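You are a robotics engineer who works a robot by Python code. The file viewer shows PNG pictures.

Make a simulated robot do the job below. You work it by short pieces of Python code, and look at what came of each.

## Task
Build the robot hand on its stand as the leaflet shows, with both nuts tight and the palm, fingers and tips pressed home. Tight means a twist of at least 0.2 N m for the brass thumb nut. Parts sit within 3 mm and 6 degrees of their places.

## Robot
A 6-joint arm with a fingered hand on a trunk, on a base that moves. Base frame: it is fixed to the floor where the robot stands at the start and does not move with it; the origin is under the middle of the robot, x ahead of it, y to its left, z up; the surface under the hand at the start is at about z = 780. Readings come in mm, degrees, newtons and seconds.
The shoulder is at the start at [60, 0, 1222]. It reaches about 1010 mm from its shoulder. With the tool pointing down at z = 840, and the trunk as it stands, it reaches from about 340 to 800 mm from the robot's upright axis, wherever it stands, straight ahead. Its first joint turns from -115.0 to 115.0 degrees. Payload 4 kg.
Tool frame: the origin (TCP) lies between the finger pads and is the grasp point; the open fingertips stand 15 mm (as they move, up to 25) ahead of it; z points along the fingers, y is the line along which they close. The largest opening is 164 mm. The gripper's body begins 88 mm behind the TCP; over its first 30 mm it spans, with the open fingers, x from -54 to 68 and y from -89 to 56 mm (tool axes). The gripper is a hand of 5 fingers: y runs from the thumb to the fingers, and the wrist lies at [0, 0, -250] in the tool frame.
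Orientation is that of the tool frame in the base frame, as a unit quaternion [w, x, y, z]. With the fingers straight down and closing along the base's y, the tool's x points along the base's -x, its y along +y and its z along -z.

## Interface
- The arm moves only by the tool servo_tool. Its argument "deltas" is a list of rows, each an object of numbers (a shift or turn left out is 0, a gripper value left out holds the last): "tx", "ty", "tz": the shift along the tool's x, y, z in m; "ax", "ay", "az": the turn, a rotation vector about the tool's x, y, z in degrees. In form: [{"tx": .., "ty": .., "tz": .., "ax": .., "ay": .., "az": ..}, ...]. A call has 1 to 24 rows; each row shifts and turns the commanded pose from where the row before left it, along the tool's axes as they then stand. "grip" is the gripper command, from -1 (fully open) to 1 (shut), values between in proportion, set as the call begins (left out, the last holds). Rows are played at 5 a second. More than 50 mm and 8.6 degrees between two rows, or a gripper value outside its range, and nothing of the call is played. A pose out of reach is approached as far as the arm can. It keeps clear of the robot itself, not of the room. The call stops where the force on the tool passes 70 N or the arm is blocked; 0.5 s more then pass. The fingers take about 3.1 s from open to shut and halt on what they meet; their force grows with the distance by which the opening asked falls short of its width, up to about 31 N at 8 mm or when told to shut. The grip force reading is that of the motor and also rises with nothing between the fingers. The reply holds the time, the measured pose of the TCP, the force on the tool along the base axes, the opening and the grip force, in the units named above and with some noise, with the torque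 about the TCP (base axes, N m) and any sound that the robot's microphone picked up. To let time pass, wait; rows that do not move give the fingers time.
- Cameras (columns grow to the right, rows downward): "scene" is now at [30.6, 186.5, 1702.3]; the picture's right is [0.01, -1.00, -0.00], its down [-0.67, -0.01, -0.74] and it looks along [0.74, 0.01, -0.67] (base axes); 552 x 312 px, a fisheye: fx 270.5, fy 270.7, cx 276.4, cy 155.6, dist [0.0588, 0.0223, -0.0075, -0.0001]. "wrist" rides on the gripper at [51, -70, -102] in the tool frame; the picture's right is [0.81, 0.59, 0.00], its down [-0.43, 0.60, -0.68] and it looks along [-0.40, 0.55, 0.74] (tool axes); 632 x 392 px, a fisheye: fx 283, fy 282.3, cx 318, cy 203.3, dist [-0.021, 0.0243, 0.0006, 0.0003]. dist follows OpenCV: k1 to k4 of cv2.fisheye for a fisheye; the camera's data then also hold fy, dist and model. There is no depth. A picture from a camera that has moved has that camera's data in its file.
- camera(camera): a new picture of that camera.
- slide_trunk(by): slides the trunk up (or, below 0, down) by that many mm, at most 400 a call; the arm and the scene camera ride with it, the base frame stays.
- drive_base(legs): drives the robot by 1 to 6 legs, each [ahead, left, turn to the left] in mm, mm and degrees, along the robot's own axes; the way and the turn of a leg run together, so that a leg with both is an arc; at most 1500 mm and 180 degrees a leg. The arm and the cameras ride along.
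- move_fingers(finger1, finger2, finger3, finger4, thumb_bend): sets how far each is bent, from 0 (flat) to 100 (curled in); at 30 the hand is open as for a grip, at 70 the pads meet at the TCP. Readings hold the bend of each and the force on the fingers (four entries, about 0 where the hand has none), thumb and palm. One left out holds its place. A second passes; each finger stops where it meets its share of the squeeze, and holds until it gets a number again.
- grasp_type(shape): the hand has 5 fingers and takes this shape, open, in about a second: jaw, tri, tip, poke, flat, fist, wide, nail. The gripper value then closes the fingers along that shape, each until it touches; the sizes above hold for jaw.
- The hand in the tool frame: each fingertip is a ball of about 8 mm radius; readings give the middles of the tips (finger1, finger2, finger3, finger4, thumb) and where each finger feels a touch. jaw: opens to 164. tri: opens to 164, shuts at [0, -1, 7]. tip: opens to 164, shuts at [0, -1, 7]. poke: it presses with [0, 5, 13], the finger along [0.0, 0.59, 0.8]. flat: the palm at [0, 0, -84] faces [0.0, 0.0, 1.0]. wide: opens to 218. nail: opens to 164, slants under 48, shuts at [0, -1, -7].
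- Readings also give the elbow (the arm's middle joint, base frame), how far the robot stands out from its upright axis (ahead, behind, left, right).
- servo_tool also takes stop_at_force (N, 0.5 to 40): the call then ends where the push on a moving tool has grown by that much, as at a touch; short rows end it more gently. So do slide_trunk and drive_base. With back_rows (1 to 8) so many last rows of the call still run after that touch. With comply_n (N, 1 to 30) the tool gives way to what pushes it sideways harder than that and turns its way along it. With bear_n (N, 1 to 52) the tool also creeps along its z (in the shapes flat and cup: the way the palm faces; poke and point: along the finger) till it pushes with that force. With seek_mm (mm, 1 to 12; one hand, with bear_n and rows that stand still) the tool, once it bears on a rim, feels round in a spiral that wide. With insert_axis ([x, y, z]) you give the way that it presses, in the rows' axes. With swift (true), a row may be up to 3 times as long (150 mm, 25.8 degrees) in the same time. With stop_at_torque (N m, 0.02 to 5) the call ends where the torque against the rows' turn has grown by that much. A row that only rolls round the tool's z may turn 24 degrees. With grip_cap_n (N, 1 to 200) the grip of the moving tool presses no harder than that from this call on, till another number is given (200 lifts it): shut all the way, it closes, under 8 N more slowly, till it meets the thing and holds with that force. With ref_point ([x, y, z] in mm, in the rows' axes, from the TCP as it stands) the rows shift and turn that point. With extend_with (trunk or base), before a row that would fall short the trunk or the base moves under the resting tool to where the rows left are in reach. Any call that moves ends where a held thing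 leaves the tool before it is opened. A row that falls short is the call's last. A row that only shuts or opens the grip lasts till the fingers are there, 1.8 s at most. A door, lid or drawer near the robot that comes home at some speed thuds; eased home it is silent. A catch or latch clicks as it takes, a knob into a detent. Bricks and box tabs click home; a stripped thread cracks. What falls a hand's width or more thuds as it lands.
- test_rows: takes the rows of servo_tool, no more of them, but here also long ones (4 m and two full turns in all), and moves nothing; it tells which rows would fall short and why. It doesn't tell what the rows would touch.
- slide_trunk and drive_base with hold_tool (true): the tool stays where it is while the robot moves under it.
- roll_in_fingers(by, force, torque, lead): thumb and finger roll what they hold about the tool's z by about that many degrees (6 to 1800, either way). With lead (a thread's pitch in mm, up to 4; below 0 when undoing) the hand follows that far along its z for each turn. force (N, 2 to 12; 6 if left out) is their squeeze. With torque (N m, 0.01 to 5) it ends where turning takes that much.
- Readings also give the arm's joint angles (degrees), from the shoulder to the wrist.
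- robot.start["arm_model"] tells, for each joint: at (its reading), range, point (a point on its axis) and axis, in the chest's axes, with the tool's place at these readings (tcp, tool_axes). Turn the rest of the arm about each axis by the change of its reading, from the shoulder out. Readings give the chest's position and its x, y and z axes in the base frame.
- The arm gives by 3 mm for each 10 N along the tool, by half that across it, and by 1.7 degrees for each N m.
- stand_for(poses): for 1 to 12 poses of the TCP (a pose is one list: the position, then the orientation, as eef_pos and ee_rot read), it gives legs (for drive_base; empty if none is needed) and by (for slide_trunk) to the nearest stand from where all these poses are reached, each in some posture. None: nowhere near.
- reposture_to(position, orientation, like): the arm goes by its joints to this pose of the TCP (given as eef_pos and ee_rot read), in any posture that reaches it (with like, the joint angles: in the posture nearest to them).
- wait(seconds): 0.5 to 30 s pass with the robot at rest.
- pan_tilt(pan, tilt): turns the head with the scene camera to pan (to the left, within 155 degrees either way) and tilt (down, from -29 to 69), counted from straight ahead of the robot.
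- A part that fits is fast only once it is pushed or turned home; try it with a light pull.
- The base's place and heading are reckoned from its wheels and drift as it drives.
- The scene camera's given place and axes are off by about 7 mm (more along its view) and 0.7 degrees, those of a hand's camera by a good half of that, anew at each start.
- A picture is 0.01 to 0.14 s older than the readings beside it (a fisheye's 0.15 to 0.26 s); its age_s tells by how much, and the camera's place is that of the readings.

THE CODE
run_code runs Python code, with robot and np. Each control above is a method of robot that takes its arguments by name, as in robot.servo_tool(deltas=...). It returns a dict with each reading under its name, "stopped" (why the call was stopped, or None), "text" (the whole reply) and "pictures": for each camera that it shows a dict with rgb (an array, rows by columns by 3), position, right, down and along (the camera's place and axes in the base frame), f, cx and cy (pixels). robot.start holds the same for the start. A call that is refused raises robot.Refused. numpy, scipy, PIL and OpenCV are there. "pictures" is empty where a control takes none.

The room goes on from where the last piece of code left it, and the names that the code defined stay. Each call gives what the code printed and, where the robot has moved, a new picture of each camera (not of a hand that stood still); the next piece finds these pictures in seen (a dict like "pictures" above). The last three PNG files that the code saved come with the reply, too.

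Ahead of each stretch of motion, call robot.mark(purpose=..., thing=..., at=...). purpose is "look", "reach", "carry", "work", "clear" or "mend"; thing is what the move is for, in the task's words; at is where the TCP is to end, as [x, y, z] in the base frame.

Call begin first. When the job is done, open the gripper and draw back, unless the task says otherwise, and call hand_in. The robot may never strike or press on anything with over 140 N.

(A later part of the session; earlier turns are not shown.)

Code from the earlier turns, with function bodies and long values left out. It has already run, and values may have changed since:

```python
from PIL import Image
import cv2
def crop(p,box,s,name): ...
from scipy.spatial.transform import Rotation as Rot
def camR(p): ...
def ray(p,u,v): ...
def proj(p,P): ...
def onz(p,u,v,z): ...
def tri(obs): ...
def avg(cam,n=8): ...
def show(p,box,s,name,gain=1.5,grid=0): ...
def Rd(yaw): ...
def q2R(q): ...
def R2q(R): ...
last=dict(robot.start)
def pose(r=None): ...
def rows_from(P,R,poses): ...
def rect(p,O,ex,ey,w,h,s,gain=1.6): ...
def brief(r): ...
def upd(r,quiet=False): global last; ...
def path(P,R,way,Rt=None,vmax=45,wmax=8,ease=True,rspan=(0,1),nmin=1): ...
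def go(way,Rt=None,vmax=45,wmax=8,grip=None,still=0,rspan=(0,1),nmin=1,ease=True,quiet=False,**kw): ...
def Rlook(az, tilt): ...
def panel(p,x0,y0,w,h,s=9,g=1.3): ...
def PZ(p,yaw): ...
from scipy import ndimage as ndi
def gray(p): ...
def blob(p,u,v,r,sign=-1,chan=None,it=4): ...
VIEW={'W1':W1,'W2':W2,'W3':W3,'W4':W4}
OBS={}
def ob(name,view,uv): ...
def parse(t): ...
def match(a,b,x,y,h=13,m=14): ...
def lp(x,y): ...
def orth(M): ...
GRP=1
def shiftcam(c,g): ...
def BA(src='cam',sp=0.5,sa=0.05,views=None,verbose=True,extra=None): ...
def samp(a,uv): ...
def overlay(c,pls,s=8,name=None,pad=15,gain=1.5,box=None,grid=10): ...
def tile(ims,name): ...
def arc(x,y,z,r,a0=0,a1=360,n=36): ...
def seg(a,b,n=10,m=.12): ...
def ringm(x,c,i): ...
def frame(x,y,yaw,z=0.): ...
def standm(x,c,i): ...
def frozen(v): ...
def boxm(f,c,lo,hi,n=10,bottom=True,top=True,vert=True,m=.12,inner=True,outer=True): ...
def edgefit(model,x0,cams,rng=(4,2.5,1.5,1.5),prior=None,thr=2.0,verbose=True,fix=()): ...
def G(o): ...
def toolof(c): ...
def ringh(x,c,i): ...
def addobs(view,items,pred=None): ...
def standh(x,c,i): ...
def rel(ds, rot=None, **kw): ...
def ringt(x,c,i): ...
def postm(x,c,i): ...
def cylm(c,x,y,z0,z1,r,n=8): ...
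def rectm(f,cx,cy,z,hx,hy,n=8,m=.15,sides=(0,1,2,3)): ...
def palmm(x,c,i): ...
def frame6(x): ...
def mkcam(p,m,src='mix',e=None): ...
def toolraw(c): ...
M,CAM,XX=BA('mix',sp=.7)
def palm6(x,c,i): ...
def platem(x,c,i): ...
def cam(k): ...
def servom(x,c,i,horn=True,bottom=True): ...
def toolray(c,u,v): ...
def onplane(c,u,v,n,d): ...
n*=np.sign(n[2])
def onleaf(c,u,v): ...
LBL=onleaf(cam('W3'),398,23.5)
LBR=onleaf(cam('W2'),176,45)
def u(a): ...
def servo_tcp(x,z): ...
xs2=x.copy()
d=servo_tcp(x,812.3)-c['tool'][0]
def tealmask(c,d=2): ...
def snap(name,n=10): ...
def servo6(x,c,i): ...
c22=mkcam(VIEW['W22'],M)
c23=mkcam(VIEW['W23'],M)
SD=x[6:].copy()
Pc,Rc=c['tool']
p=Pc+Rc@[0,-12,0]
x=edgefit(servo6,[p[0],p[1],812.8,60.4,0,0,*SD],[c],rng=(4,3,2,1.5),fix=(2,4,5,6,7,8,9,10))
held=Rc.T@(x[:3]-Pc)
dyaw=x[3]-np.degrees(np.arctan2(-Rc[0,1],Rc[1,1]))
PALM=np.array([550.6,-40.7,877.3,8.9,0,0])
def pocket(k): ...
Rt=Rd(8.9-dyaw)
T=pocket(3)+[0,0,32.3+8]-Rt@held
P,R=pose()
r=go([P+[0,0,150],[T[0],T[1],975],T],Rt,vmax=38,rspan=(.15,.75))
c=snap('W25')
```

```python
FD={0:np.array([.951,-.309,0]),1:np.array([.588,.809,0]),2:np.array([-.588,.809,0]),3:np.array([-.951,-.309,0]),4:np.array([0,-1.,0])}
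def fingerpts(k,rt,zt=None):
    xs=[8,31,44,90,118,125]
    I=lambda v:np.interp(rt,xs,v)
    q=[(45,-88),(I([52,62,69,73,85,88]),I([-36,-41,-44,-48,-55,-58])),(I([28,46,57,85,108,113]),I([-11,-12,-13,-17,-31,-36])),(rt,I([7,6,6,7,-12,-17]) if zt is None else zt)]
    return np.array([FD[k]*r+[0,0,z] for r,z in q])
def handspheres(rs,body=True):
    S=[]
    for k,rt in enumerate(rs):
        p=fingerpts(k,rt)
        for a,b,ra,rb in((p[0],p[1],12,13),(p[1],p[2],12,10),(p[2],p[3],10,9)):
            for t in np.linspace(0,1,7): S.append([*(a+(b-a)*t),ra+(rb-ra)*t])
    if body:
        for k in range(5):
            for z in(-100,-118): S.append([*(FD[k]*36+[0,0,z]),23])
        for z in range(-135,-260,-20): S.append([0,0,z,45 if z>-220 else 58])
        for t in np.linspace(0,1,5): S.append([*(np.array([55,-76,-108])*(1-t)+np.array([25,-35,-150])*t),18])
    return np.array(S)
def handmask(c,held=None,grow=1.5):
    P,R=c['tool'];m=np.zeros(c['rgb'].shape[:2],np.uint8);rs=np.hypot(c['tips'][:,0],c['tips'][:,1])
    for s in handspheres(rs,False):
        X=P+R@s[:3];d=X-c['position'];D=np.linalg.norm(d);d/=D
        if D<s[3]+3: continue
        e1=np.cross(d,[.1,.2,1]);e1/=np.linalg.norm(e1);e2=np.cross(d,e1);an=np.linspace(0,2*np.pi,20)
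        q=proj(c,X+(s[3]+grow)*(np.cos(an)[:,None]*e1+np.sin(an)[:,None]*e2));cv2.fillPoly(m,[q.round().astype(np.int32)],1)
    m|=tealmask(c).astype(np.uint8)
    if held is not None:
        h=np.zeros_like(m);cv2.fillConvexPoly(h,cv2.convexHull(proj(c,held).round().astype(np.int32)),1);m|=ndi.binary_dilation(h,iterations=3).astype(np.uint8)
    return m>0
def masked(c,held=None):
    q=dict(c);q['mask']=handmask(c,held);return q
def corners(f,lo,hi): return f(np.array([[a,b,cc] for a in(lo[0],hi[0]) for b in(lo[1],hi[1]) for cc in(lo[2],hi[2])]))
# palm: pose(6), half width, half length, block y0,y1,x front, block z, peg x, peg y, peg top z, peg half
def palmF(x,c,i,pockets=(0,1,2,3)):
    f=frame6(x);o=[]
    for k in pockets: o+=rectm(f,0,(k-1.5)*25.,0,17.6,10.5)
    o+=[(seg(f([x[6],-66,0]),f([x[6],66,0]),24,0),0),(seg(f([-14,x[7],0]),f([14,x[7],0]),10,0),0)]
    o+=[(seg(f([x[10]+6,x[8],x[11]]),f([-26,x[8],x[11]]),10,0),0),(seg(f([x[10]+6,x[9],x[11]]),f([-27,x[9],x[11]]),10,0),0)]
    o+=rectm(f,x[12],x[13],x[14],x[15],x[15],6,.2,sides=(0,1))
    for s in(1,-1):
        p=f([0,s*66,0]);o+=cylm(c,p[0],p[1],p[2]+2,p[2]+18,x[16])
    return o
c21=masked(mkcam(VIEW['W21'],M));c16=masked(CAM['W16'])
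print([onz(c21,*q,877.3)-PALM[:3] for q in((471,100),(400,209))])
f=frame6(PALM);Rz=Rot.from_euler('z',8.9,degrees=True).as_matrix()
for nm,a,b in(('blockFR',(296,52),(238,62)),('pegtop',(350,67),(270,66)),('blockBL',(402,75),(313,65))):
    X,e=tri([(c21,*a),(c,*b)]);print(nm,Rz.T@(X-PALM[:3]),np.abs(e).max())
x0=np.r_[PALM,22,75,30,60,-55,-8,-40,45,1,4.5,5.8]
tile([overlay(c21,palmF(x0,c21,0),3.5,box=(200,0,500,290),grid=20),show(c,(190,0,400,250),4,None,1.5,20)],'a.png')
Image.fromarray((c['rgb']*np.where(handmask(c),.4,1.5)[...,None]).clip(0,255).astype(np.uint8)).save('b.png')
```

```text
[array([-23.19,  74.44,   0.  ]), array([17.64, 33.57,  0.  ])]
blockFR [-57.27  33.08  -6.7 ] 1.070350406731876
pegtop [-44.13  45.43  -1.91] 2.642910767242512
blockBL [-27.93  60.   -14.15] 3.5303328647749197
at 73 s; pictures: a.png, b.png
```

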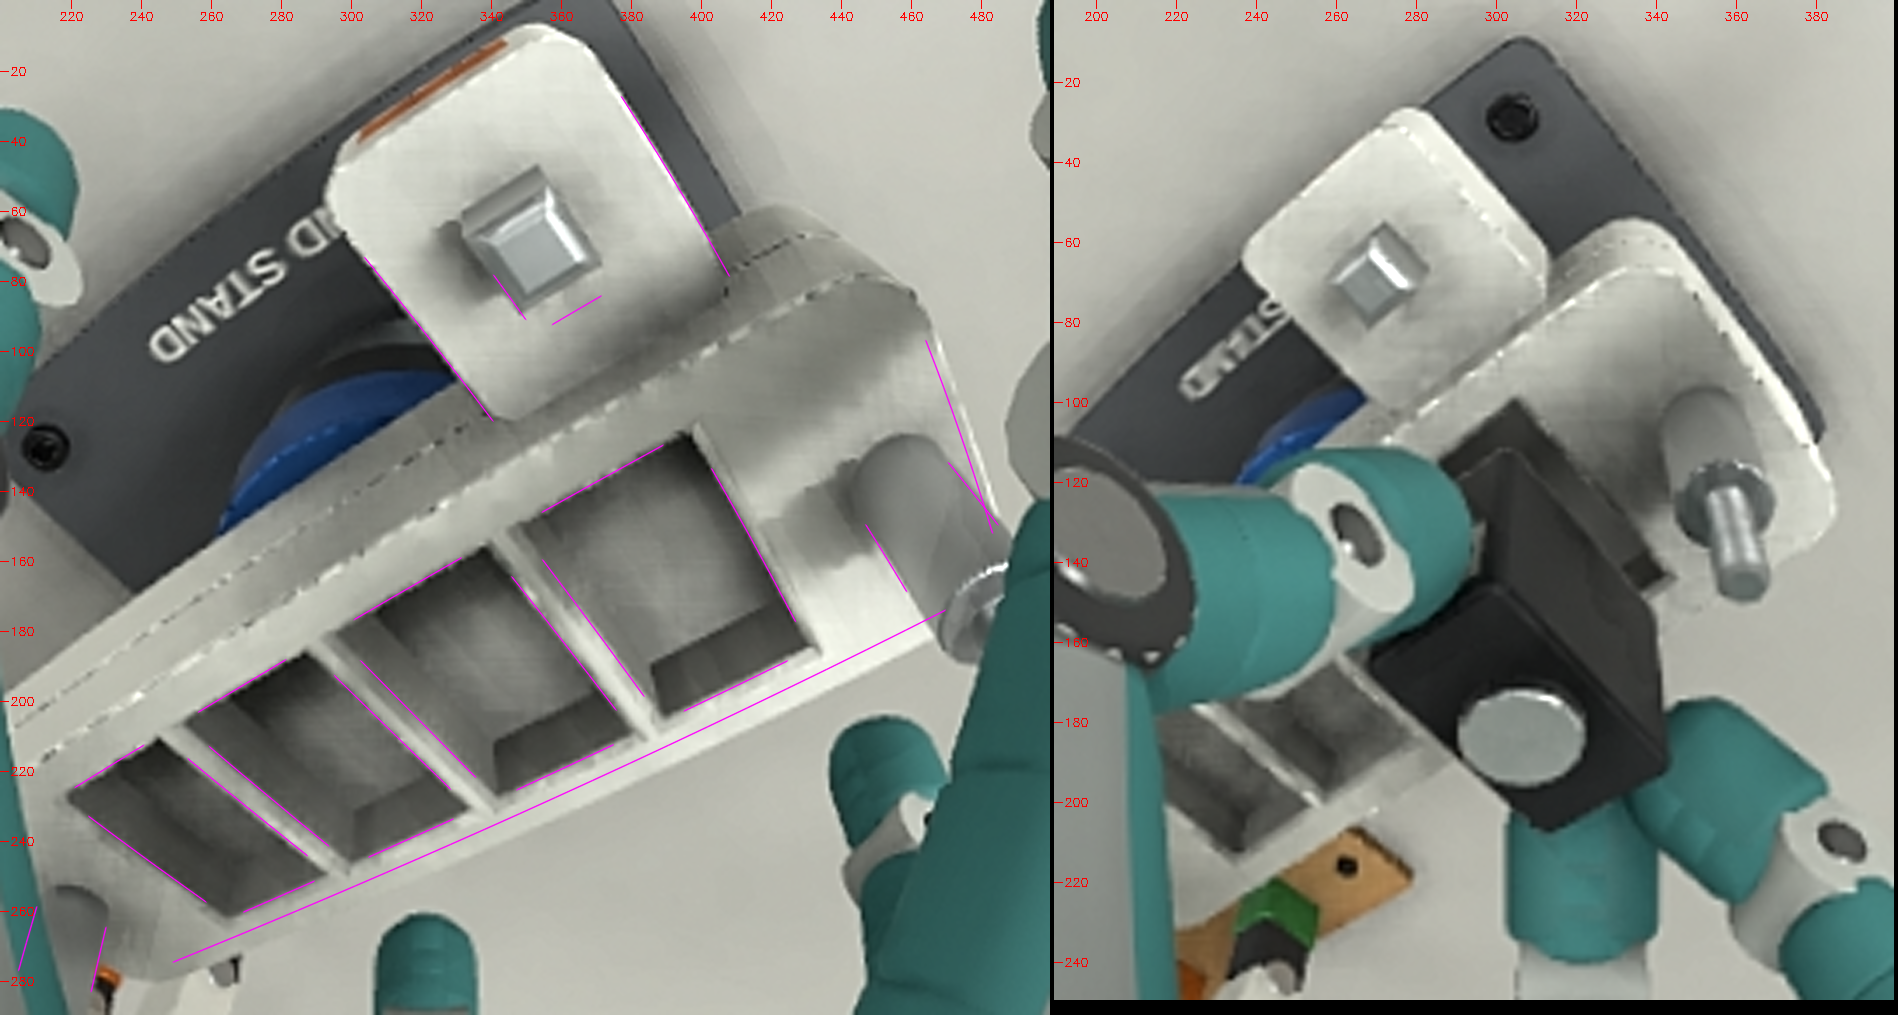

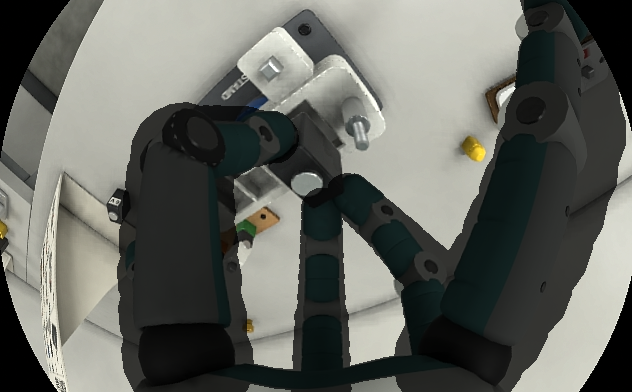

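```python
def palmG(x,c,i,pockets=(0,1,2,3)):
    f=frame6(x);o=[]
    for k in pockets: o+=rectm(f,0,(k-1.5)*25.,0,17.6,10.5)
    o+=[(seg(f([x[6],-66,0]),f([x[6],66,0]),24,0),0)]
    o+=[(seg(f([-52,x[7],x[8]]),f([-28,x[7],x[8]]),10,0),0)]
    o+=rectm(f,x[9],x[10],x[8]+x[11],x[12],x[12],6,.2,sides=(0,1))
    for s in(1,-1):
        p=f([0,s*66,0]);o+=cylm(c,p[0],p[1],p[2]+2,p[2]+17,x[13]);o+=cylm(c,p[0],p[1],p[2]+27,p[2]+40,x[14])
    o+=[(seg(f([-55,-66,x[15]]),f([-55,60,x[15]]),24,0),0)]
    return o
servoC=corners(frame6([*(c['tool'][0]+c['tool'][1]@held),8.9,0,0]),(-17,-10,-33),(17,10,0))
c25=masked(c,servoC)
PG=np.r_[PALM,24.3,30,-8,-43,45,6,4.5,5.8,2.8,-86]
PG=edgefit(palmG,PG,[c21,c25],rng=(4,3,2,1.5,1.5),fix=(4,5))
def fitpalm(c,model=palmG,base=None,rng=(3,2,1.5,1.5),sz=.7):
    b=(PG if base is None else base).copy()
    return edgefit(model,b,[c],rng=rng,fix=tuple(range(4,len(b))),prior=lambda y:[(y[2]-b[2])/sz,(y[3]-b[3])/.15])
y=fitpalm(c25);fitpalm(c21)
Pc,Rc=c['tool'];ct=dict(c)
x=edgefit(servo6,[*(Pc+Rc@held),8.9,0,0,*SD],[ct],rng=(2,1.5,1.5),fix=(2,4,5,6,7,8,9,10));print(Rc.T@(x[:3]-Pc))
tgt=frame6(y)([0,37.5,0]);print('corr',tgt-x[:3],y[3]-x[3])
tile([overlay(c21,palmG(PG,c21,0),3,box=(200,0,500,290),grid=20),overlay(c,palmG(y,c,0)+servo6(x,c,0),4.5,box=(200,10,400,230),grid=20)],'a.png')
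```

```text
fit [550.28 -40.63 877.57   9.19   0.     0.    25.84  29.61 -10.42 -41.05  44.35  10.9    2.24   5.88   1.83 -92.27] sd [ 0.1   0.04  0.1   0.08  0.13  0.29  0.96 22.97 22.99  1.26 22.99  0.07  0.1   1.98] n 295 medres px 0.24
fit [549.45 -40.81 875.47   9.19   0.     0.    25.84  29.61 -10.42 -41.05  44.35  10.9    2.24   5.88   1.83 -92.27] sd [0.16 0.1  0.29 0.08] n 119 medres px 0.35
fit [550.34 -40.6  877.55   9.19   0.     0.    25.84  29.61 -10.42 -41.05  44.35  10.9    2.24   5.88   1.83 -92.27] sd [0.07 0.04 0.08 0.05] n 211 medres px 0.2
fit [545.36  -5.41 916.82   9.72   0.     0.    16.06   9.11  33.39   5.92   4.2 ] sd [0.17 0.1  0.77] n 51 medres px 0.36
[  0.17 -11.51   0.14]
corr [ -1.89   1.62 -41.34] -0.5377399502573947
at 73 s; pictures: a.png
```

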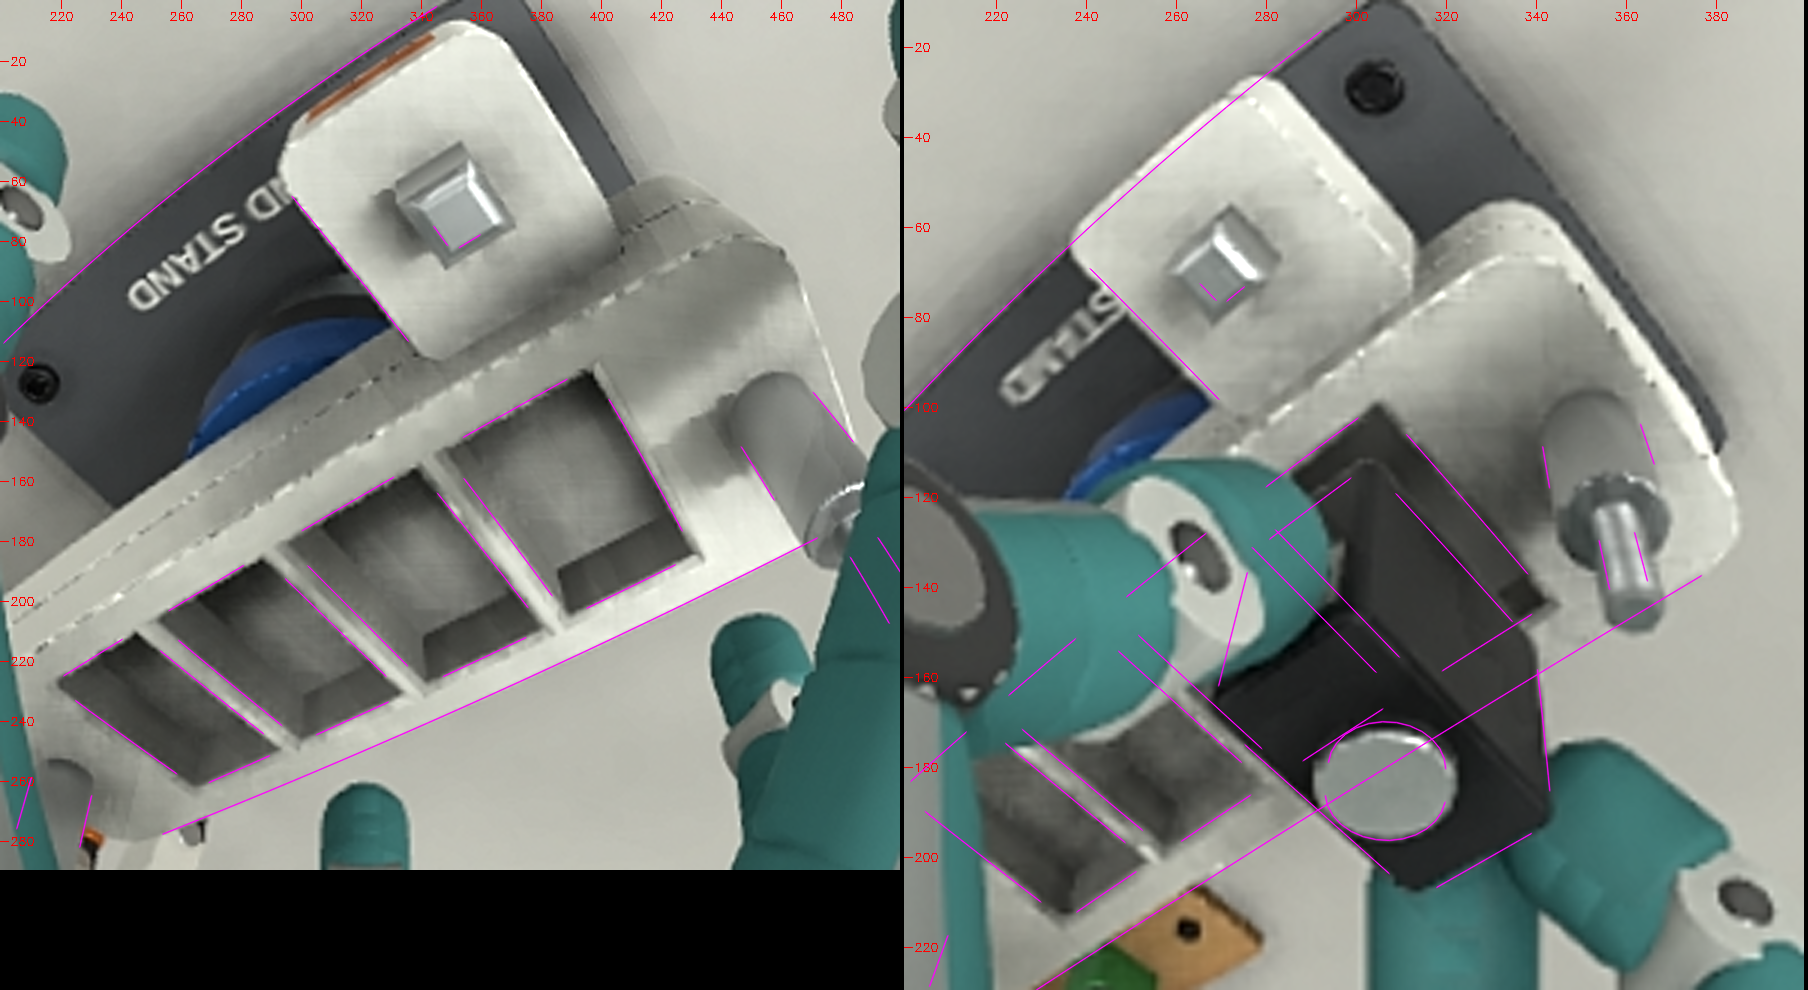

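```python
addobs('W25',[('sFL',5,-1),('rackhole',3,-1)]);addobs('W21',[('sFR',5,-1)]);addobs('W22',[('sBL',5,-1),('plholeR',2.8,-1)])
def palmG(x,c,i,pockets=(0,1,2,3)):
    f=frame6(x);o=[]
    for k in pockets: o+=rectm(f,0,(k-1.5)*25.,0,17.6,10.5)
    o+=[(seg(f([-52,x[6],x[7]]),f([-28,x[6],x[7]]),10,0),0)]
    for s in(1,-1):
        p=f([0,s*66,0]);o+=cylm(c,p[0],p[1],p[2]+2,p[2]+17,5.9);o+=cylm(c,p[0],p[1],p[2]+30,p[2]+40,x[8])
    return o
def locate(c,pts,model=None,base=None,sp=.8,rng=(3,2,1.5,1.5),verbose=True):
    # shift the camera so that map points and model edges agree; returns corrected camera
    uv=np.array([b for n,b in pts]).reshape(-1,2);X=np.array([XX[n] if isinstance(n,str) else n for n,b in pts]).reshape(-1,3)
    def mv(P,e): 
        return (P-c['position'])@Rot.from_rotvec(e[3:],degrees=True).as_matrix()+c['position']-e[:3]@Rot.from_rotvec(e[3:],degrees=True).as_matrix()
    def mod(e,cc,i): return [(mv(p,e),pol) for p,pol in model(base,cc,i)] if model else []
    def pr(e): return np.r_[e[:3]/sp,e[3:]/.06,((proj(c,mv(X,e))-uv).ravel()/.25 if len(pts) else [])]
    e=edgefit(mod,np.zeros(6),[c],rng=rng,prior=pr,verbose=verbose)
    q=dict(c);q['position']=c['position']+e[:3];Rn=Rot.from_rotvec(e[3:],degrees=True).as_matrix()@camR(c);q['right'],q['down'],q['along']=Rn.T
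    q['tool']=(c['tool'][0]+e[:3],c['tool'][1]);return q
q21=locate(c21,[('sFR',OBS['sFR']['W21'])]);q25=locate(c25,[(n,OBS[n]['W25']) for n in('sFL','rackhole')])
PG=edgefit(palmG,np.r_[PALM,29.6,-10,3],[q21,q25],rng=(3,2,1.5,1.5),fix=(4,5))
q25=locate(c25,[(n,OBS[n]['W25']) for n in('sFL','rackhole')],palmG,PG)
Pc,Rc=q25['tool'];qt=dict(q25);qt['mask']=tealmask(qt)
x=edgefit(servo6,[*(Pc+Rc@held),8.9,0,0,*SD],[qt],rng=(2,1.5,1.5),fix=(2,4,5,6,7,8,9,10));print(Rc.T@(x[:3]-Pc))
tgt=frame6(PG)([0,37.5,0]);print('corr',tgt-x[:3],PG[3]-x[3])
overlay(q25,palmG(PG,q25,0)+servo6(x,q25,0),7,'a.png',box=(215,60,385,220),grid=20,gain=2);
```

```text
sFL [305.02  29.98] [-1.1  -0.43] 6.2
rackhole [263.17 217.84] [-0.44 -1.68] 2.5
sFR [213.26 126.91] [-0.6   0.73] 6.7
sBL [109.33 101.57] [ 0.91 -0.99] 6.2
plholeR [250.11 216.28] [1.75 0.73] 3.5
fit [-0.15  0.57 -0.26  0.01  0.   -0.  ] sd [0.27 0.54 0.8  0.04 0.04 0.04] n 14 medres px 0.02
fit [ 0.42  0.81  2.63  0.   -0.01  0.  ] sd [0.24 0.22 0.52 0.04 0.05 0.03] n 16 medres px 0.04
fit [550.26 -40.   877.28   9.13   0.     0.    30.72  -4.86   1.96] sd [0.09 0.04 0.11 0.1  0.28 0.92 0.13] n 235 medres px 0.23
fit [ 0.59  0.7   2.23  0.01 -0.01  0.  ] sd [0.25 0.13 0.34 0.04 0.04 0.04] n 95 medres px 0.26
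fit [545.96  -4.69 919.04   9.74   0.     0.    16.06   9.11  33.39   5.92   4.2 ] sd [0.17 0.1  0.77] n 51 medres px 0.36
[  0.18 -11.49   0.14]
corr [ -1.65   1.71 -41.77] -0.6031640489566943
at 73 s; pictures: a.png
```

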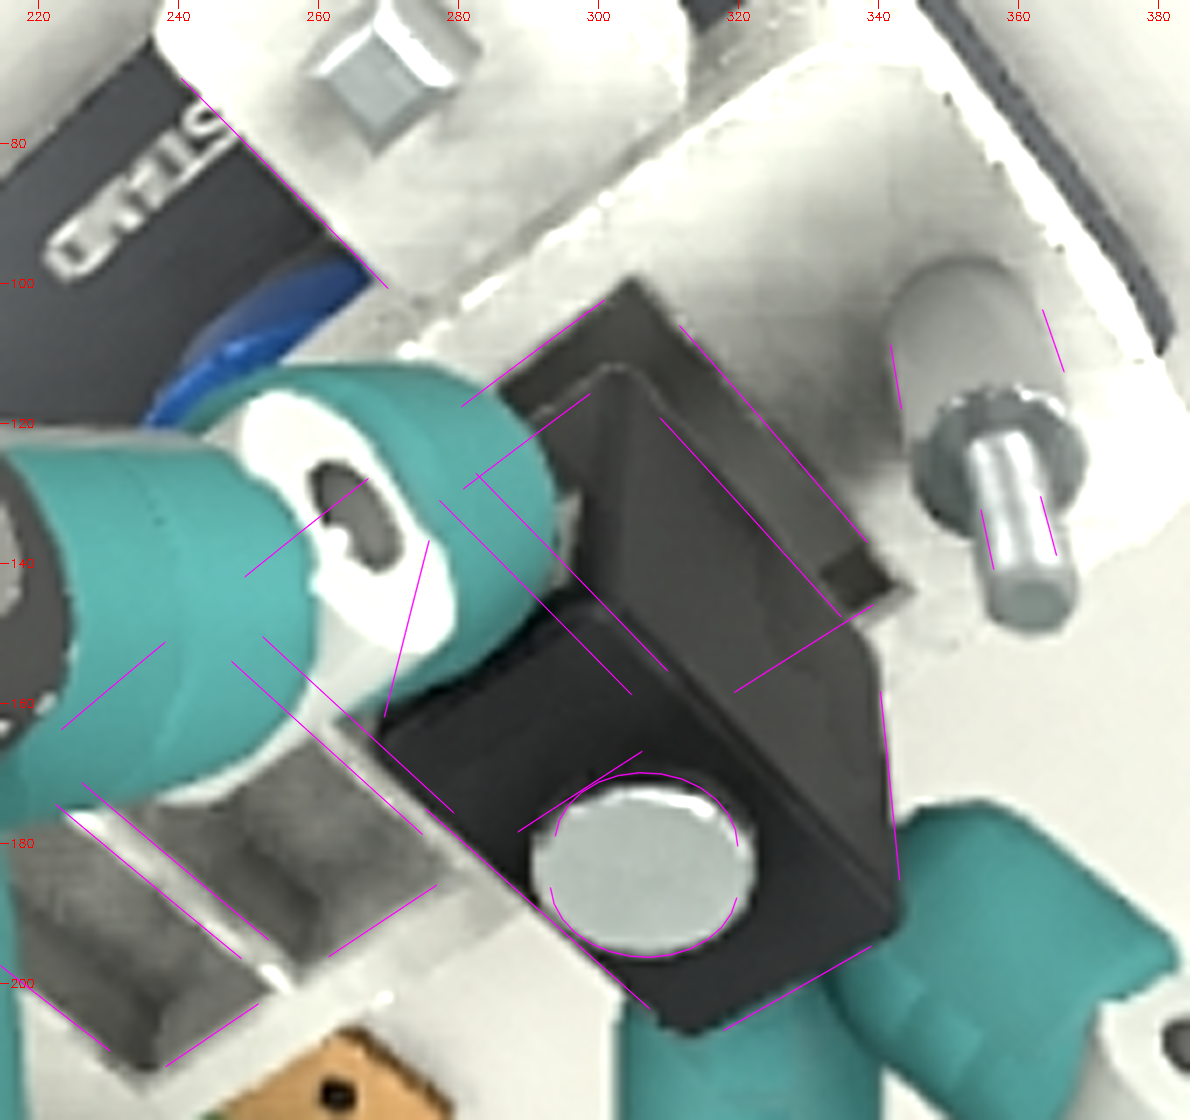

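```python
z0=pose()[0][2]
r=rel([[-1.2,1.3,-3]]+[[0,0,-2.5]]*8,rot=[[0,0,-.5]],stop_at_force=3)
print('went',z0-pose()[0][2],r['fingertips'])
c=snap('W26');show(c,(200,40,400,230),5,'a.png',1.8,20);
```

```text
t=74.8 pos=[555.7  -2.9 907.9] yaw=-83.0 z_ax=[0.004, -0.001, -1.0] F=[2.2, -0.6, -1.5] T=[0.03, -0.04, -0.01] open=105.0 gf=5.2 ff=[0.0, 2.6, 3.6, 0.0, 4.4, 0.0] stop=stopped in row 6: the force on the tool changed by as much as was asked; the commanded pose now lies on the row's line, as far along as the tool got
    touch: [-, [6.8, 6.6, 7.1], [-6.9, 6.1, 7.5], -, [0.2, -29.0, 5.8]] | joints allow a turn about the tool's z of: [170.0, -160.0] | stopped in row 6: the force on the tool changed by as much as was asked; the commanded pose now lies on the row's line, as far along as the tool got
went 9.700000000000045 [[118.2, -39.1, -16.1], [7.5, 11.3, 7.2], [-6.5, 10.7, 6.7], [-112.5, -35.8, -11.3], [0.1, -34.9, 4.9]]
at 75 s; pictures: scene, wrist, a.png
```

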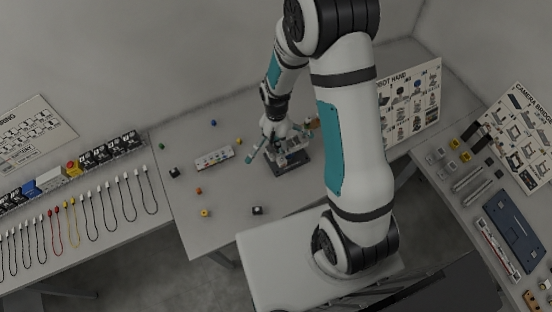

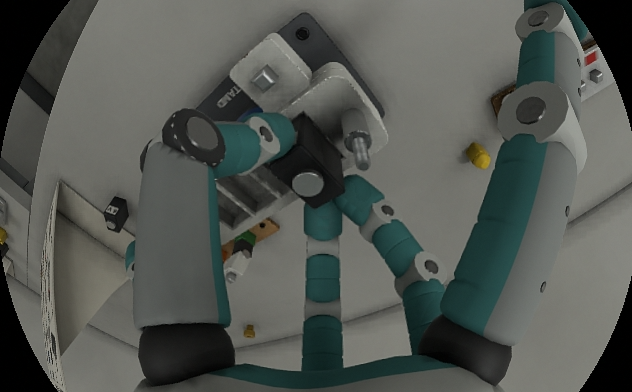

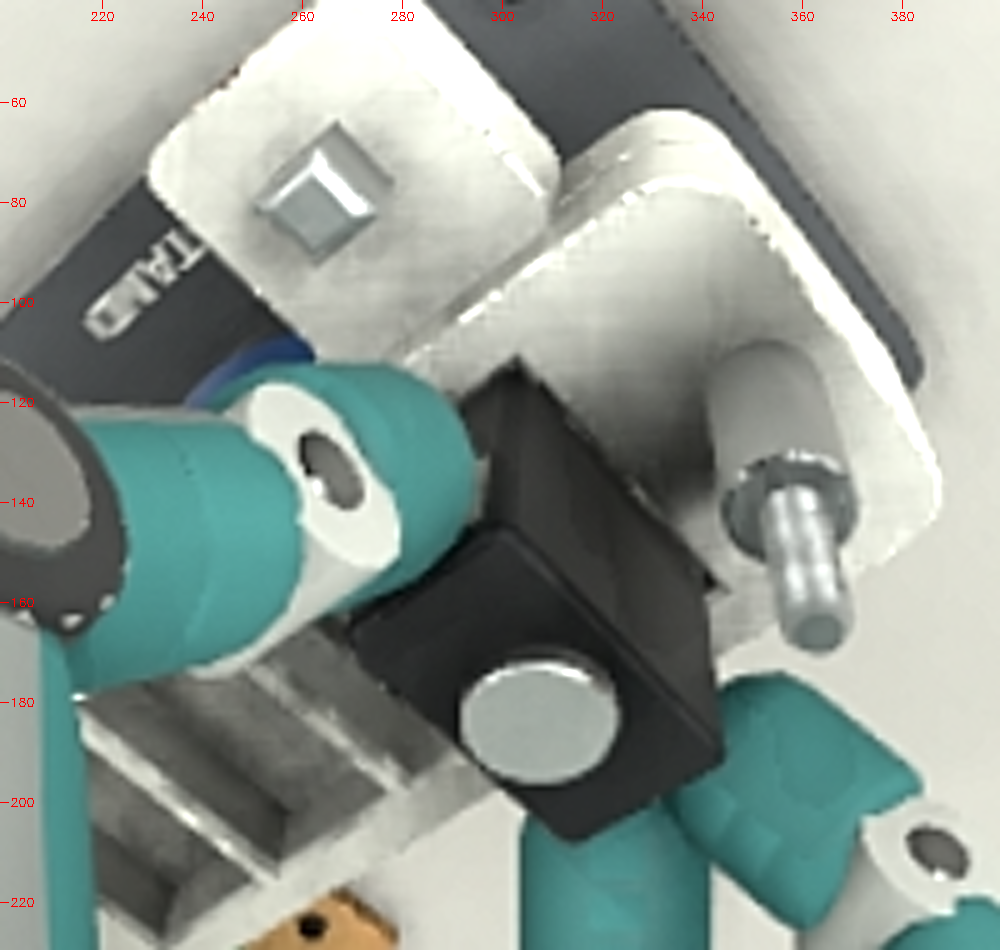

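```python
r=rel([[.6,-.15,-1.5]]+[[0,0,-2.5]]*5,stop_at_force=4)
print('went',z0-pose()[0][2],r['fingertips'])
```

```text
t=76.6 pos=[557.   -2.5 898.1] yaw=-83.0 z_ax=[0.0, -0.003, -1.0] F=[0.0, 0.2, -1.2] T=[0.04, 0.0, -0.02] open=105.0 gf=5.7 ff=[0.1, 2.6, 3.3, 0.0, 5.2, 0.1] stop=stopped in row 6: the force on the tool changed by as much as was asked; the commanded pose now lies on the row's line, as far along as the tool got
    touch: [-, [6.6, 5.9, 6.6], [-6.1, 6.1, 7.3], -, [0.2, -29.6, 4.6]] | joints allow a turn about the tool's z of: [170.0, -160.0] | stopped in row 6: the force on the tool changed by as much as was asked; the commanded pose now lies on the row's line, as far along as the tool got
went 19.5 [[118.2, -39.1, -16.1], [7.4, 11.0, 6.3], [-6.5, 10.7, 6.7], [-112.5, -35.8, -11.3], [0.1, -34.9, 4.9]]
at 77 s; pictures: scene, wrist
```

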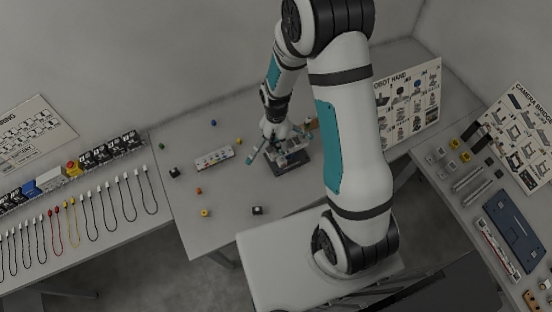

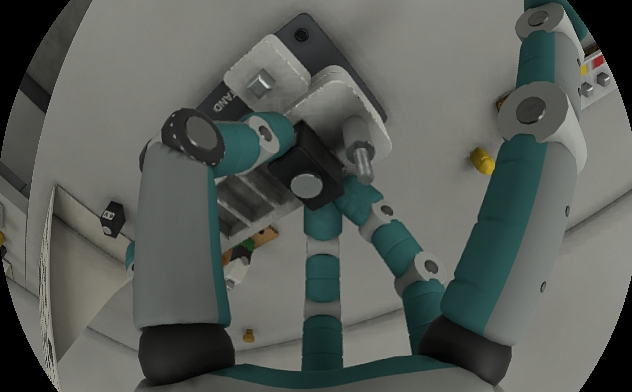

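```python
c=snap('W27');seat=pose()[0].copy()
ks=['W3','W8','W9','W16','W21','W25']
def servob(x,c,i): return boxm(frame6(x),c,(-x[6],-x[7],-x[8]),(x[6],x[7],0),inner=False,m=.15)
x4=edgefit(servob,[538.7,-298.6,813.5,-50.6,0,0,*SD],[cam(k) for k in ks],rng=(3,2,1.5),fix=(4,5,9,10))
lx=(LBR-LBL);lx[2]=0;lx/=np.linalg.norm(lx);lu=np.cross(n,lx);lu*=np.sign(lu[2]);LO=LBL-lu*6;LN=n.copy()
lb=np.array([-lx[1],lx[0],0])
def dbox(X,O,ax,lo,hi):
    q=(X-O)@np.array(ax).T;return np.linalg.norm(np.maximum(np.maximum(np.array(lo)-q,q-np.array(hi)),0),axis=-1)
EZ=np.array([0,0,1.])
def dleaf(X):
    d=dbox(X,LO,[lx,lu,LN],[0,0,-4],[420,305,1])
    d=np.minimum(d,dbox(X,LO*[1,1,0],[lx,lb,EZ],[0,0,770],[420,198,786]))
    for h in(40,80,120,160,200,240): d=np.minimum(d,dbox(X,LO*[1,1,0],[lx,lb,EZ],[55,(h-40)*.58,770],[365,198-(h-40)*.25,782+h]))
    return d
RK=XX['rackhole'].copy()
def drack(X): return np.minimum(dbox(X,RK*[1,1,0],[u(9),u(-81),EZ],[-18,-10,770],[18,285,787]),dbox(X,RK*[1,1,0],[u(9),u(-81),EZ],[-24,12,770],[14,262,868]))
def clear(P,R,rs,fs):
    S=handspheres(rs);X=P+S[:,:3]@R.T
    return [round(float((f(X)-S[:,3]).min()),1) for f in fs]
def lean(yaw,az,ang): return Rot.from_rotvec(np.cross(EZ,u(az))*np.radians(ang)).as_matrix()@Rd(yaw)
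for az in(129.4,110,99,80,60,39.4):
  for ang in(15,20,25,30,35):
    R=lean(x4[3]-90,az,ang);g=np.array([x4[0],x4[1],x4[2]-11]);P=g-R@[0,-14.6,6.5]
    out=[]
    for r4 in(118,45):
        rs=[118,23,23,r4,50]
        out.append((clear(P,R,rs,[dleaf,drack,lambda X:X[:,2]-780.5]),min(clear(P-R[:,2]*s,R,rs,[dleaf])[0] for s in(20,40,60))))
    print(az,ang,out)
```

```text
fit [ 538.73 -298.57  812.58  -51.34    0.      0.     16.6     9.39   32.22    5.92    4.2 ] sd [0.08 0.15 0.19 0.73 0.14 0.14 0.28] n 349 medres px 0.21
129.4 15 [([1.5, 24.2, 3.3], -8.2), ([1.5, 24.2, 3.3], -8.2)]
129.4 20 [([7.9, 24.7, 0.3], -4.4), ([7.9, 24.7, 0.3], -4.4)]
129.4 25 [([10.7, 25.1, -2.5], 0.8), ([10.7, 25.1, -2.5], 0.8)]
129.4 30 [([11.6, 25.4, -5.3], 5.7), ([11.9, 25.4, -5.3], 5.7)]
129.4 35 [([11.0, 25.6, -7.9], 8.1), ([12.5, 25.6, -7.9], 8.1)]
110 15 [([8.2, 22.6, 3.8], 0.2), ([8.2, 22.6, 3.8], 0.2)]
110 20 [([15.9, 22.6, 1.0], 4.6), ([15.9, 22.6, 1.0], 4.6)]
110 25 [([20.3, 22.6, -1.8], 11.7), ([20.5, 22.6, -1.8], 11.7)]
110 30 [([22.0, 22.4, -4.4], 17.1), ([22.2, 22.4, -4.4], 17.1)]
110 35 [([23.3, 22.2, -6.9], 20.7), ([23.3, 22.2, -6.9], 20.7)]
99 15 [([10.9, 22.1, 4.5], 4.8), ([10.9, 22.1, 4.5], 4.8)]
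99 20 [([19.7, 22.1, 1.9], 9.8), ([19.7, 22.1, 1.9], 9.8)]
99 25 [([24.0, 22.1, -2.6], 17.3), ([24.2, 22.1, -2.6], 17.3)]
99 30 [([26.6, 22.1, -9.2], 23.1), ([27.3, 22.1, -9.2], 23.1)]
99 35 [([29.3, 22.1, -15.5], 27.5), ([29.4, 22.1, -15.5], 27.5)]
80 15 [([14.9, 21.6, 4.4], 11.8), ([14.9, 21.6, 4.4], 11.8)]
80 20 [([19.9, 22.0, -4.3], 19.0), ([19.9, 22.0, -4.3], 19.0)]
80 25 [([22.4, 22.6, -12.9], 25.8), ([22.4, 22.6, -12.9], 25.8)]
80 30 [([23.4, 23.4, -21.2], 33.4), ([23.4, 23.4, -21.2], 33.4)]
80 35 [([24.3, 25.1, -29.4], 38.9), ([24.3, 25.1, -29.4], 38.9)]
60 15 [([15.2, 21.5, 0.8], 14.1), ([15.2, 21.5, 0.8], 14.1)]
60 20 [([17.3, 22.4, -9.0], 27.8), ([17.3, 22.4, -9.0], 26.7)]
60 25 [([18.4, 23.8, -18.7], 35.1), ([18.4, 23.8, -18.7], 31.7)]
60 30 [([18.3, 24.7, -28.1], 35.6), ([18.3, 24.7, -28.1], 35.6)]
60 35 [([18.3, 20.9, -37.3], 35.7), ([18.3, 20.9, -37.3], 35.7)]
39.4 15 [([7.3, 21.3, 0.8], 10.3), ([7.3, 21.3, 0.8], 10.3)]
39.4 20 [([13.7, 22.1, -9.0], 20.2), ([13.7, 22.1, -9.0], 19.7)]
39.4 25 [([14.8, 22.5, -18.7], 23.7), ([14.8, 22.5, -18.7], 24.3)]
39.4 30 [([14.5, 14.6, -28.1], 26.8), ([14.5, 14.6, -28.1], 28.6)]
39.4 35 [([13.9, 6.7, -37.3], 27.6), ([13.9, 6.7, -37.3], 27.6)]
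at 77 s; pictures: none, as the robot has not moved
```

```python
PALM=PG[:6].copy();print(PALM)
ASM={'top':902.}
def dasm(X):
    ax=[u(PALM[3]),u(PALM[3]+90),EZ];O=PALM[:3]*[1,1,0];z=PALM[2]
    d=dbox(X,O,ax,[-26,-76,770],[26,76,z]);d=np.minimum(d,dbox(X,O,ax,[-60,29,z-27],[-20,61,z+2]));d=np.minimum(d,dbox(X,O,ax,[-56,-76,770],[56,76,793]))
    d=np.minimum(d,dbox(X,O,ax,[-18,-48,z],[18,48,ASM['top']]))
    for s in(1,-1): d=np.minimum(d,dbox(X,O,ax,[-6,s*66-6,z],[6,s*66+6,z+43]))
    for lo,hi in ASM.get('extra',[]): d=np.minimum(d,dbox(X,O,ax,lo,hi))
    return d
def dtable(X): return X[:,2]-780.5
def dwall(X): return 955-(X[:,:2]@u(9)[:2])
def check(way,Rt,rs,rspan=(0,1),P0=None,R0_=None,extra=None,fs=None):
    P,R=pose()
    if P0 is not None: P,R=P0,R0_
    pp=path(P,R,way,Rt,8,2,False,rspan);S=handspheres(rs)
    if extra is not None: S=np.vstack([S,extra])
    fs=fs or dict(leaf=dleaf,rack=drack,asm=dasm,table=dtable,wall=dwall);out={}
    for k,f in fs.items():
        v=np.array([(f(p+S[:,:3]@r.T)-S[:,3]).min() for p,r in pp]);k0=min(len(v)-1,5) if k=='asm' else 0
        j=v[k0:].argmin()+k0;out[k]=(round(float(v[j]),1),round(j/len(v),2))
    pp=path(P,R,way,Rt,45,8,True,rspan)
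    t=robot.test_rows(deltas=rows_from(P,R,pp[::2]+[pp[-1]] if len(pp)>24 else pp))['text'].split('\n')[0]
    print(out,t)
    return out
R4=lean(x4[3]-90,65,16);g=np.array([x4[0],x4[1],x4[2]-8.5]);P4=g-R4@[0,-14.6,6.5];H4=P4-R4[:,2]*42
P,R=pose();way=[P+[0,0,62],[H4[0],H4[1]+70,945],H4];rs=[124,23,23,118,50]
o=check(way,R4,rs,(.12,.7));print(P4,H4,clear(P4,R4,rs,[dleaf,drack,dtable]))
```

```text
[550.26 -40.   877.28   9.13   0.     0.  ]
{'leaf': (16.8, np.float64(0.98)), 'rack': (6.5, np.float64(0.87)), 'asm': (17.5, np.float64(0.4)), 'table': (44.8, np.float64(0.98)), 'wall': (343.4, np.float64(0.13))} every row is in reach
[ 548.71 -308.12  812.12] [ 553.6  -297.63  852.49] [18.6, 17.1, 4.5]
at 77 s; pictures: scene, wrist
```

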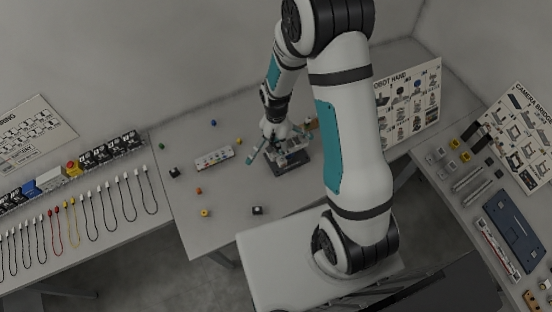

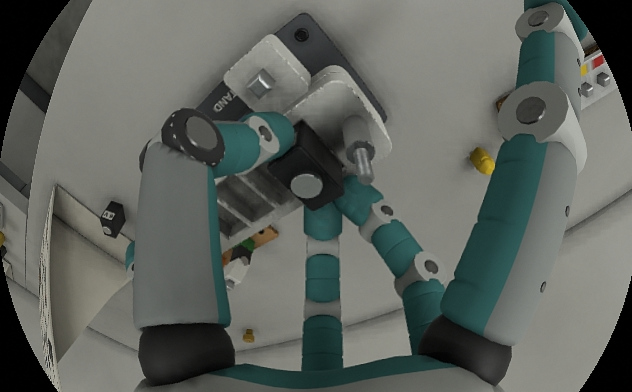

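```python
H4=P4+[-3,11,41];way=[P+[0,0,62],[H4[0]-14,H4[1]+55,945],H4]
o=check(way,R4,rs,(.12,.7))
if min(v[0] for v in o.values())>10:
    robot.mark(purpose='clear',thing='servo',at=(P+[0,0,62]).tolist())
    r=upd(robot.move_fingers(finger2=63,finger3=63,thumb_bend=50));print(r['fingertips'])
    c=snap('W28')
    robot.mark(purpose='reach',thing='servo',at=P4.tolist())
    r=go(way,R4,vmax=36,rspan=(.12,.7));print(r['fingertips'],r['joint angles'])
    c=snap('W29')
    x=edgefit(servob,x4,[masked(c)],rng=(3,2,1.5),fix=(2,4,5,6,7,8,9,10));overlay(c,servob(x,c,0),7,'a.png',pad=30);print(c['tool'][0])
    show(cam('W28'),(200,40,400,230),4,'b.png',1.8,20)
```

```text
{'leaf': (10.7, np.float64(0.88)), 'rack': (18.3, np.float64(0.98)), 'asm': (16.1, np.float64(0.4)), 'table': (45.5, np.float64(0.98)), 'wall': (343.7, np.float64(0.0))} every row is in reach
t=77.9 pos=[557.2  -2.4 898.4] yaw=-83.0 z_ax=[0.002, -0.004, -1.0] F=[-0.6, 0.3, -1.0] T=[-0.03, -0.05, -0.01] open=105.1 gf=0.2 ff=[0.0, 0.0, 0.1, 0.1, 0.0, 0.1] stop=None
    mean force: [-0.13, -0.06, -0.02]
[[118.2, -39.1, -16.1], [13.0, 17.1, 6.4], [-12.5, 17.0, 7.2], [-112.5, -35.8, -11.3], [0.0, -48.3, 5.6]]
t=82.3 pos=[ 545.3 -297.6  851.9] yaw=-140.5 z_ax=[-0.119, -0.247, -0.962] F=[-0.8, 0.4, 0.0] T=[0.04, -0.01, 0.02] open=105.1 gf=0.1 ff=[0.0, 0.0, 0.1, 0.0, 0.0, 0.1] stop=None
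    joints allow a turn about the tool's z of: [110.0, -220.0]
[[118.2, -39.1, -16.1], [12.9, 18.4, 5.4], [-13.5, 18.4, 7.0], [-112.5, -35.8, -11.3], [0.0, -48.3, 5.6]] [26.1, 45.6, 0.0, 108.9, -33.7, 29.5, 55.3]
fit [ 539.37 -297.6   812.58  -51.46    0.      0.     16.6     9.39   32.22    5.92    4.2 ] sd [0.1  0.13 0.77] n 59 medres px 0.24
[ 545.71 -296.83  851.42]
at 82 s; pictures: scene, wrist, a.png, b.png
```

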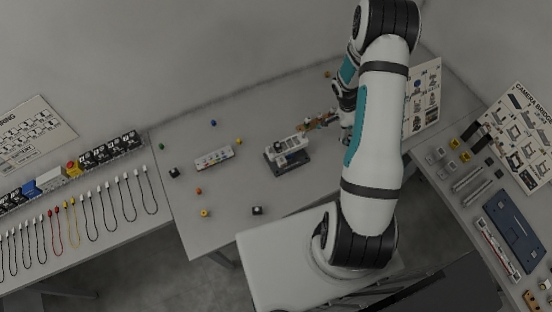

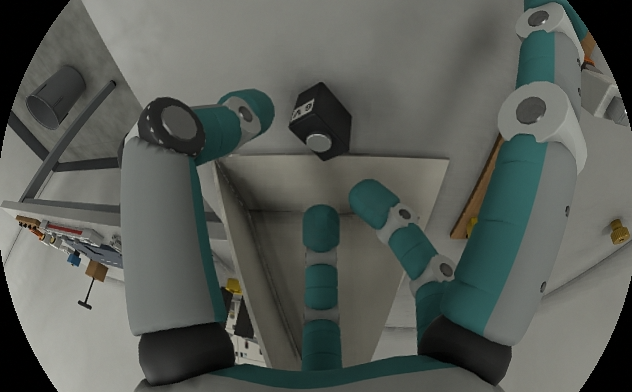

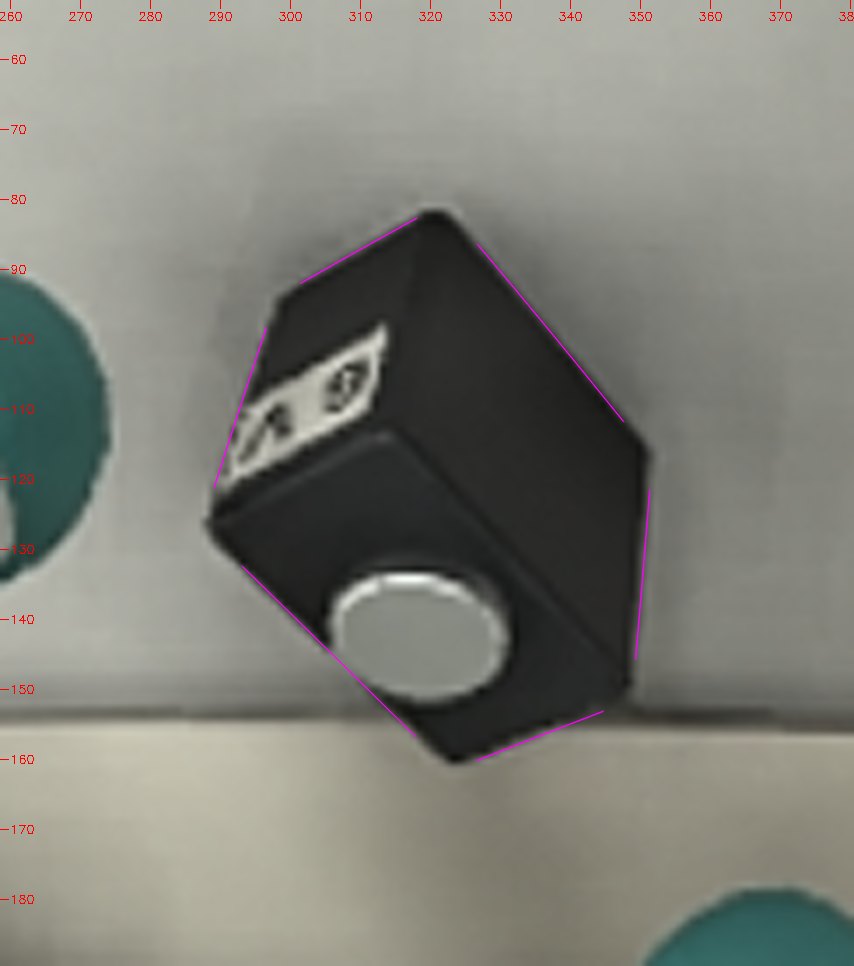

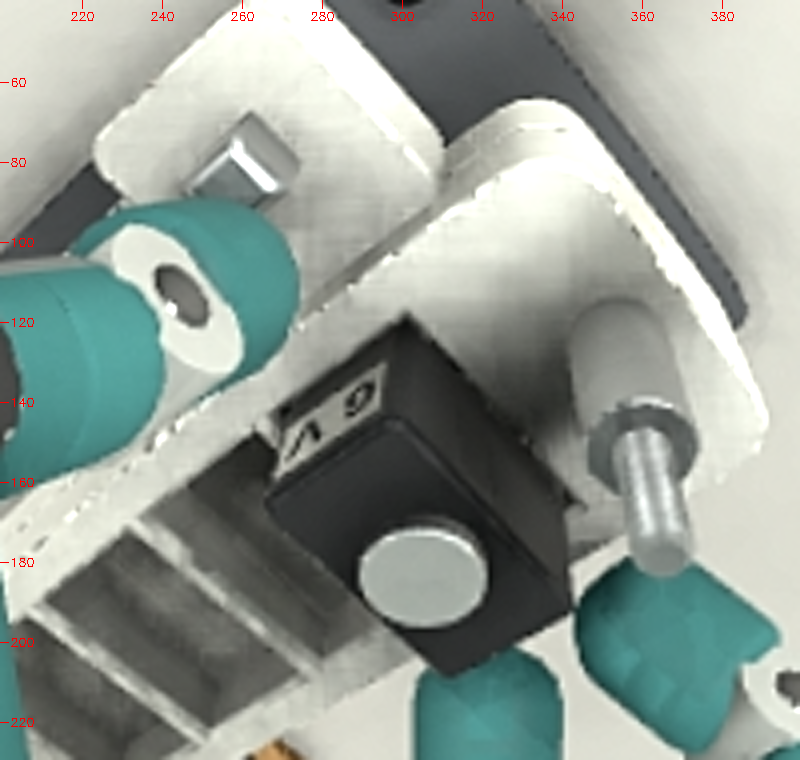

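```python
x4=x.copy();SD[:3]=[16.5,9.3,32.4]
Pc,Rc=c['tool'];g=np.array([x4[0],x4[1],x4[2]-8.5]);d=g-Rc@[0,-14.6,6.3]-Pc;print(d)
r=rel([d*k for k in(.14,.24,.24,.2,.12,.06)],stop_at_force=None) if False else rel([d*k for k in(.14,.24,.24,.2,.12,.06)])
if abs(r['ft_force'][2])<2.5 and max(r['finger forces'])<1:
    r=upd(robot.move_fingers(finger2=80,finger3=80,thumb_bend=57));print(r['fingertips'],r['bend'])
c=snap('W30')
```

```text
[  3.62 -10.4  -39.55]
t=83.8 pos=[ 547.6 -308.5  811.2] yaw=-140.5 z_ax=[-0.12, -0.245, -0.962] F=[-0.7, 0.2, 0.4] T=[0.04, -0.01, 0.0] open=105.1 gf=0.1 ff=[0.1, 0.0, 0.1, 0.1, 0.0, 0.0] stop=None
    joints allow a turn about the tool's z of: [110.0, -230.0]
t=85.1 pos=[ 547.6 -308.3  811.4] yaw=-140.5 z_ax=[-0.119, -0.247, -0.962] F=[-0.6, 0.0, -0.2] T=[-0.02, 0.01, 0.0] open=105.1 gf=4.7 ff=[0.0, 3.0, 3.5, 0.0, 4.0, 0.0] stop=None
    mean force: [0.03, -0.27, 0.23] | touch: [-, [4.2, 4.8, 1.0], [-4.9, 3.8, 1.1], -, [-0.1, -32.1, 7.9]]
[[118.2, -39.1, -16.1], [6.9, 7.3, 2.3], [-6.7, 9.9, 0.8], [-112.5, -35.8, -11.3], [-0.9, -37.3, 6.8]] [0.0, 71.0, 71.0, 0.0, 56.0]
at 85 s; pictures: scene, wrist
```

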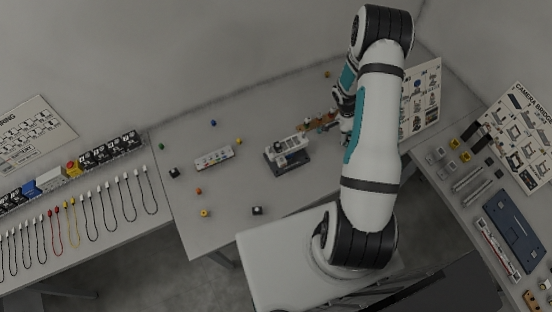

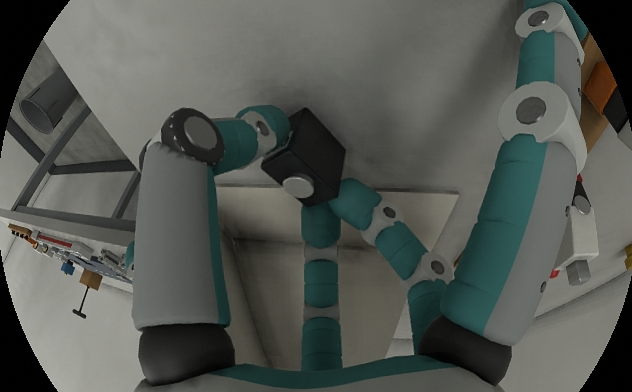

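```python
def servoi(x,c,i):
    f=frame6(x);o=boxm(f,c,(-x[6],-x[7],-x[8]),(x[6],x[7],0),inner=True,m=.15)
    az=np.arctan2(x[1]-c['position'][1],x[0]-c['position'][0])-np.radians(x[3]);a=az+np.linspace(-3,3,24)
    o+=[(f(np.stack([x[9]*np.cos(a),x[9]*np.sin(a),a*0+x[10]],1)),0)]
    return o
c29=cam('W29')
xx=edgefit(servoi,[*x4[:6],*SD[:3],6.8,3],[c29],rng=(2,1.5,1.5),fix=(2,4,5,6,7,8))
SD[3:]=xx[9:]
best=None
for pit in(0,-4,-8):
    x=edgefit(servoi,[x4[0],x4[1],x4[2]-pit*.3,x4[3],0,pit,*SD],[c],rng=(6,4,3,2,1.5,1.5),fix=(6,7,8,9,10))
tile([overlay(c29,servoi(xx,c29,0),7),overlay(c,servoi(x,c,0),7,gain=2.2)],'a.png')
```

```text
fit [ 539.38 -297.56  812.58  -51.03    0.      0.     16.5     9.3    32.4     7.05    2.8 ] sd [0.07 0.12 0.68 0.1  0.2 ] n 92 medres px 0.18
fit [ 537.56 -293.57  814.68  -47.13   -2.3    -7.59   16.5     9.3    32.4     7.05    2.8 ] sd [0.2  0.59 0.52 0.81 0.46 0.36] n 77 medres px 0.47
fit [ 537.95 -295.71  813.9   -49.06   -1.05   -4.66   16.5     9.3    32.4     7.05    2.8 ] sd [0.14 0.44 0.37 0.75 0.43 0.32] n 83 medres px 0.31
fit [ 537.95 -295.71  813.9   -49.06   -1.05   -4.66   16.5     9.3    32.4     7.05    2.8 ] sd [0.14 0.44 0.37 0.75 0.43 0.32] n 83 medres px 0.31
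at 85 s; pictures: a.png
```

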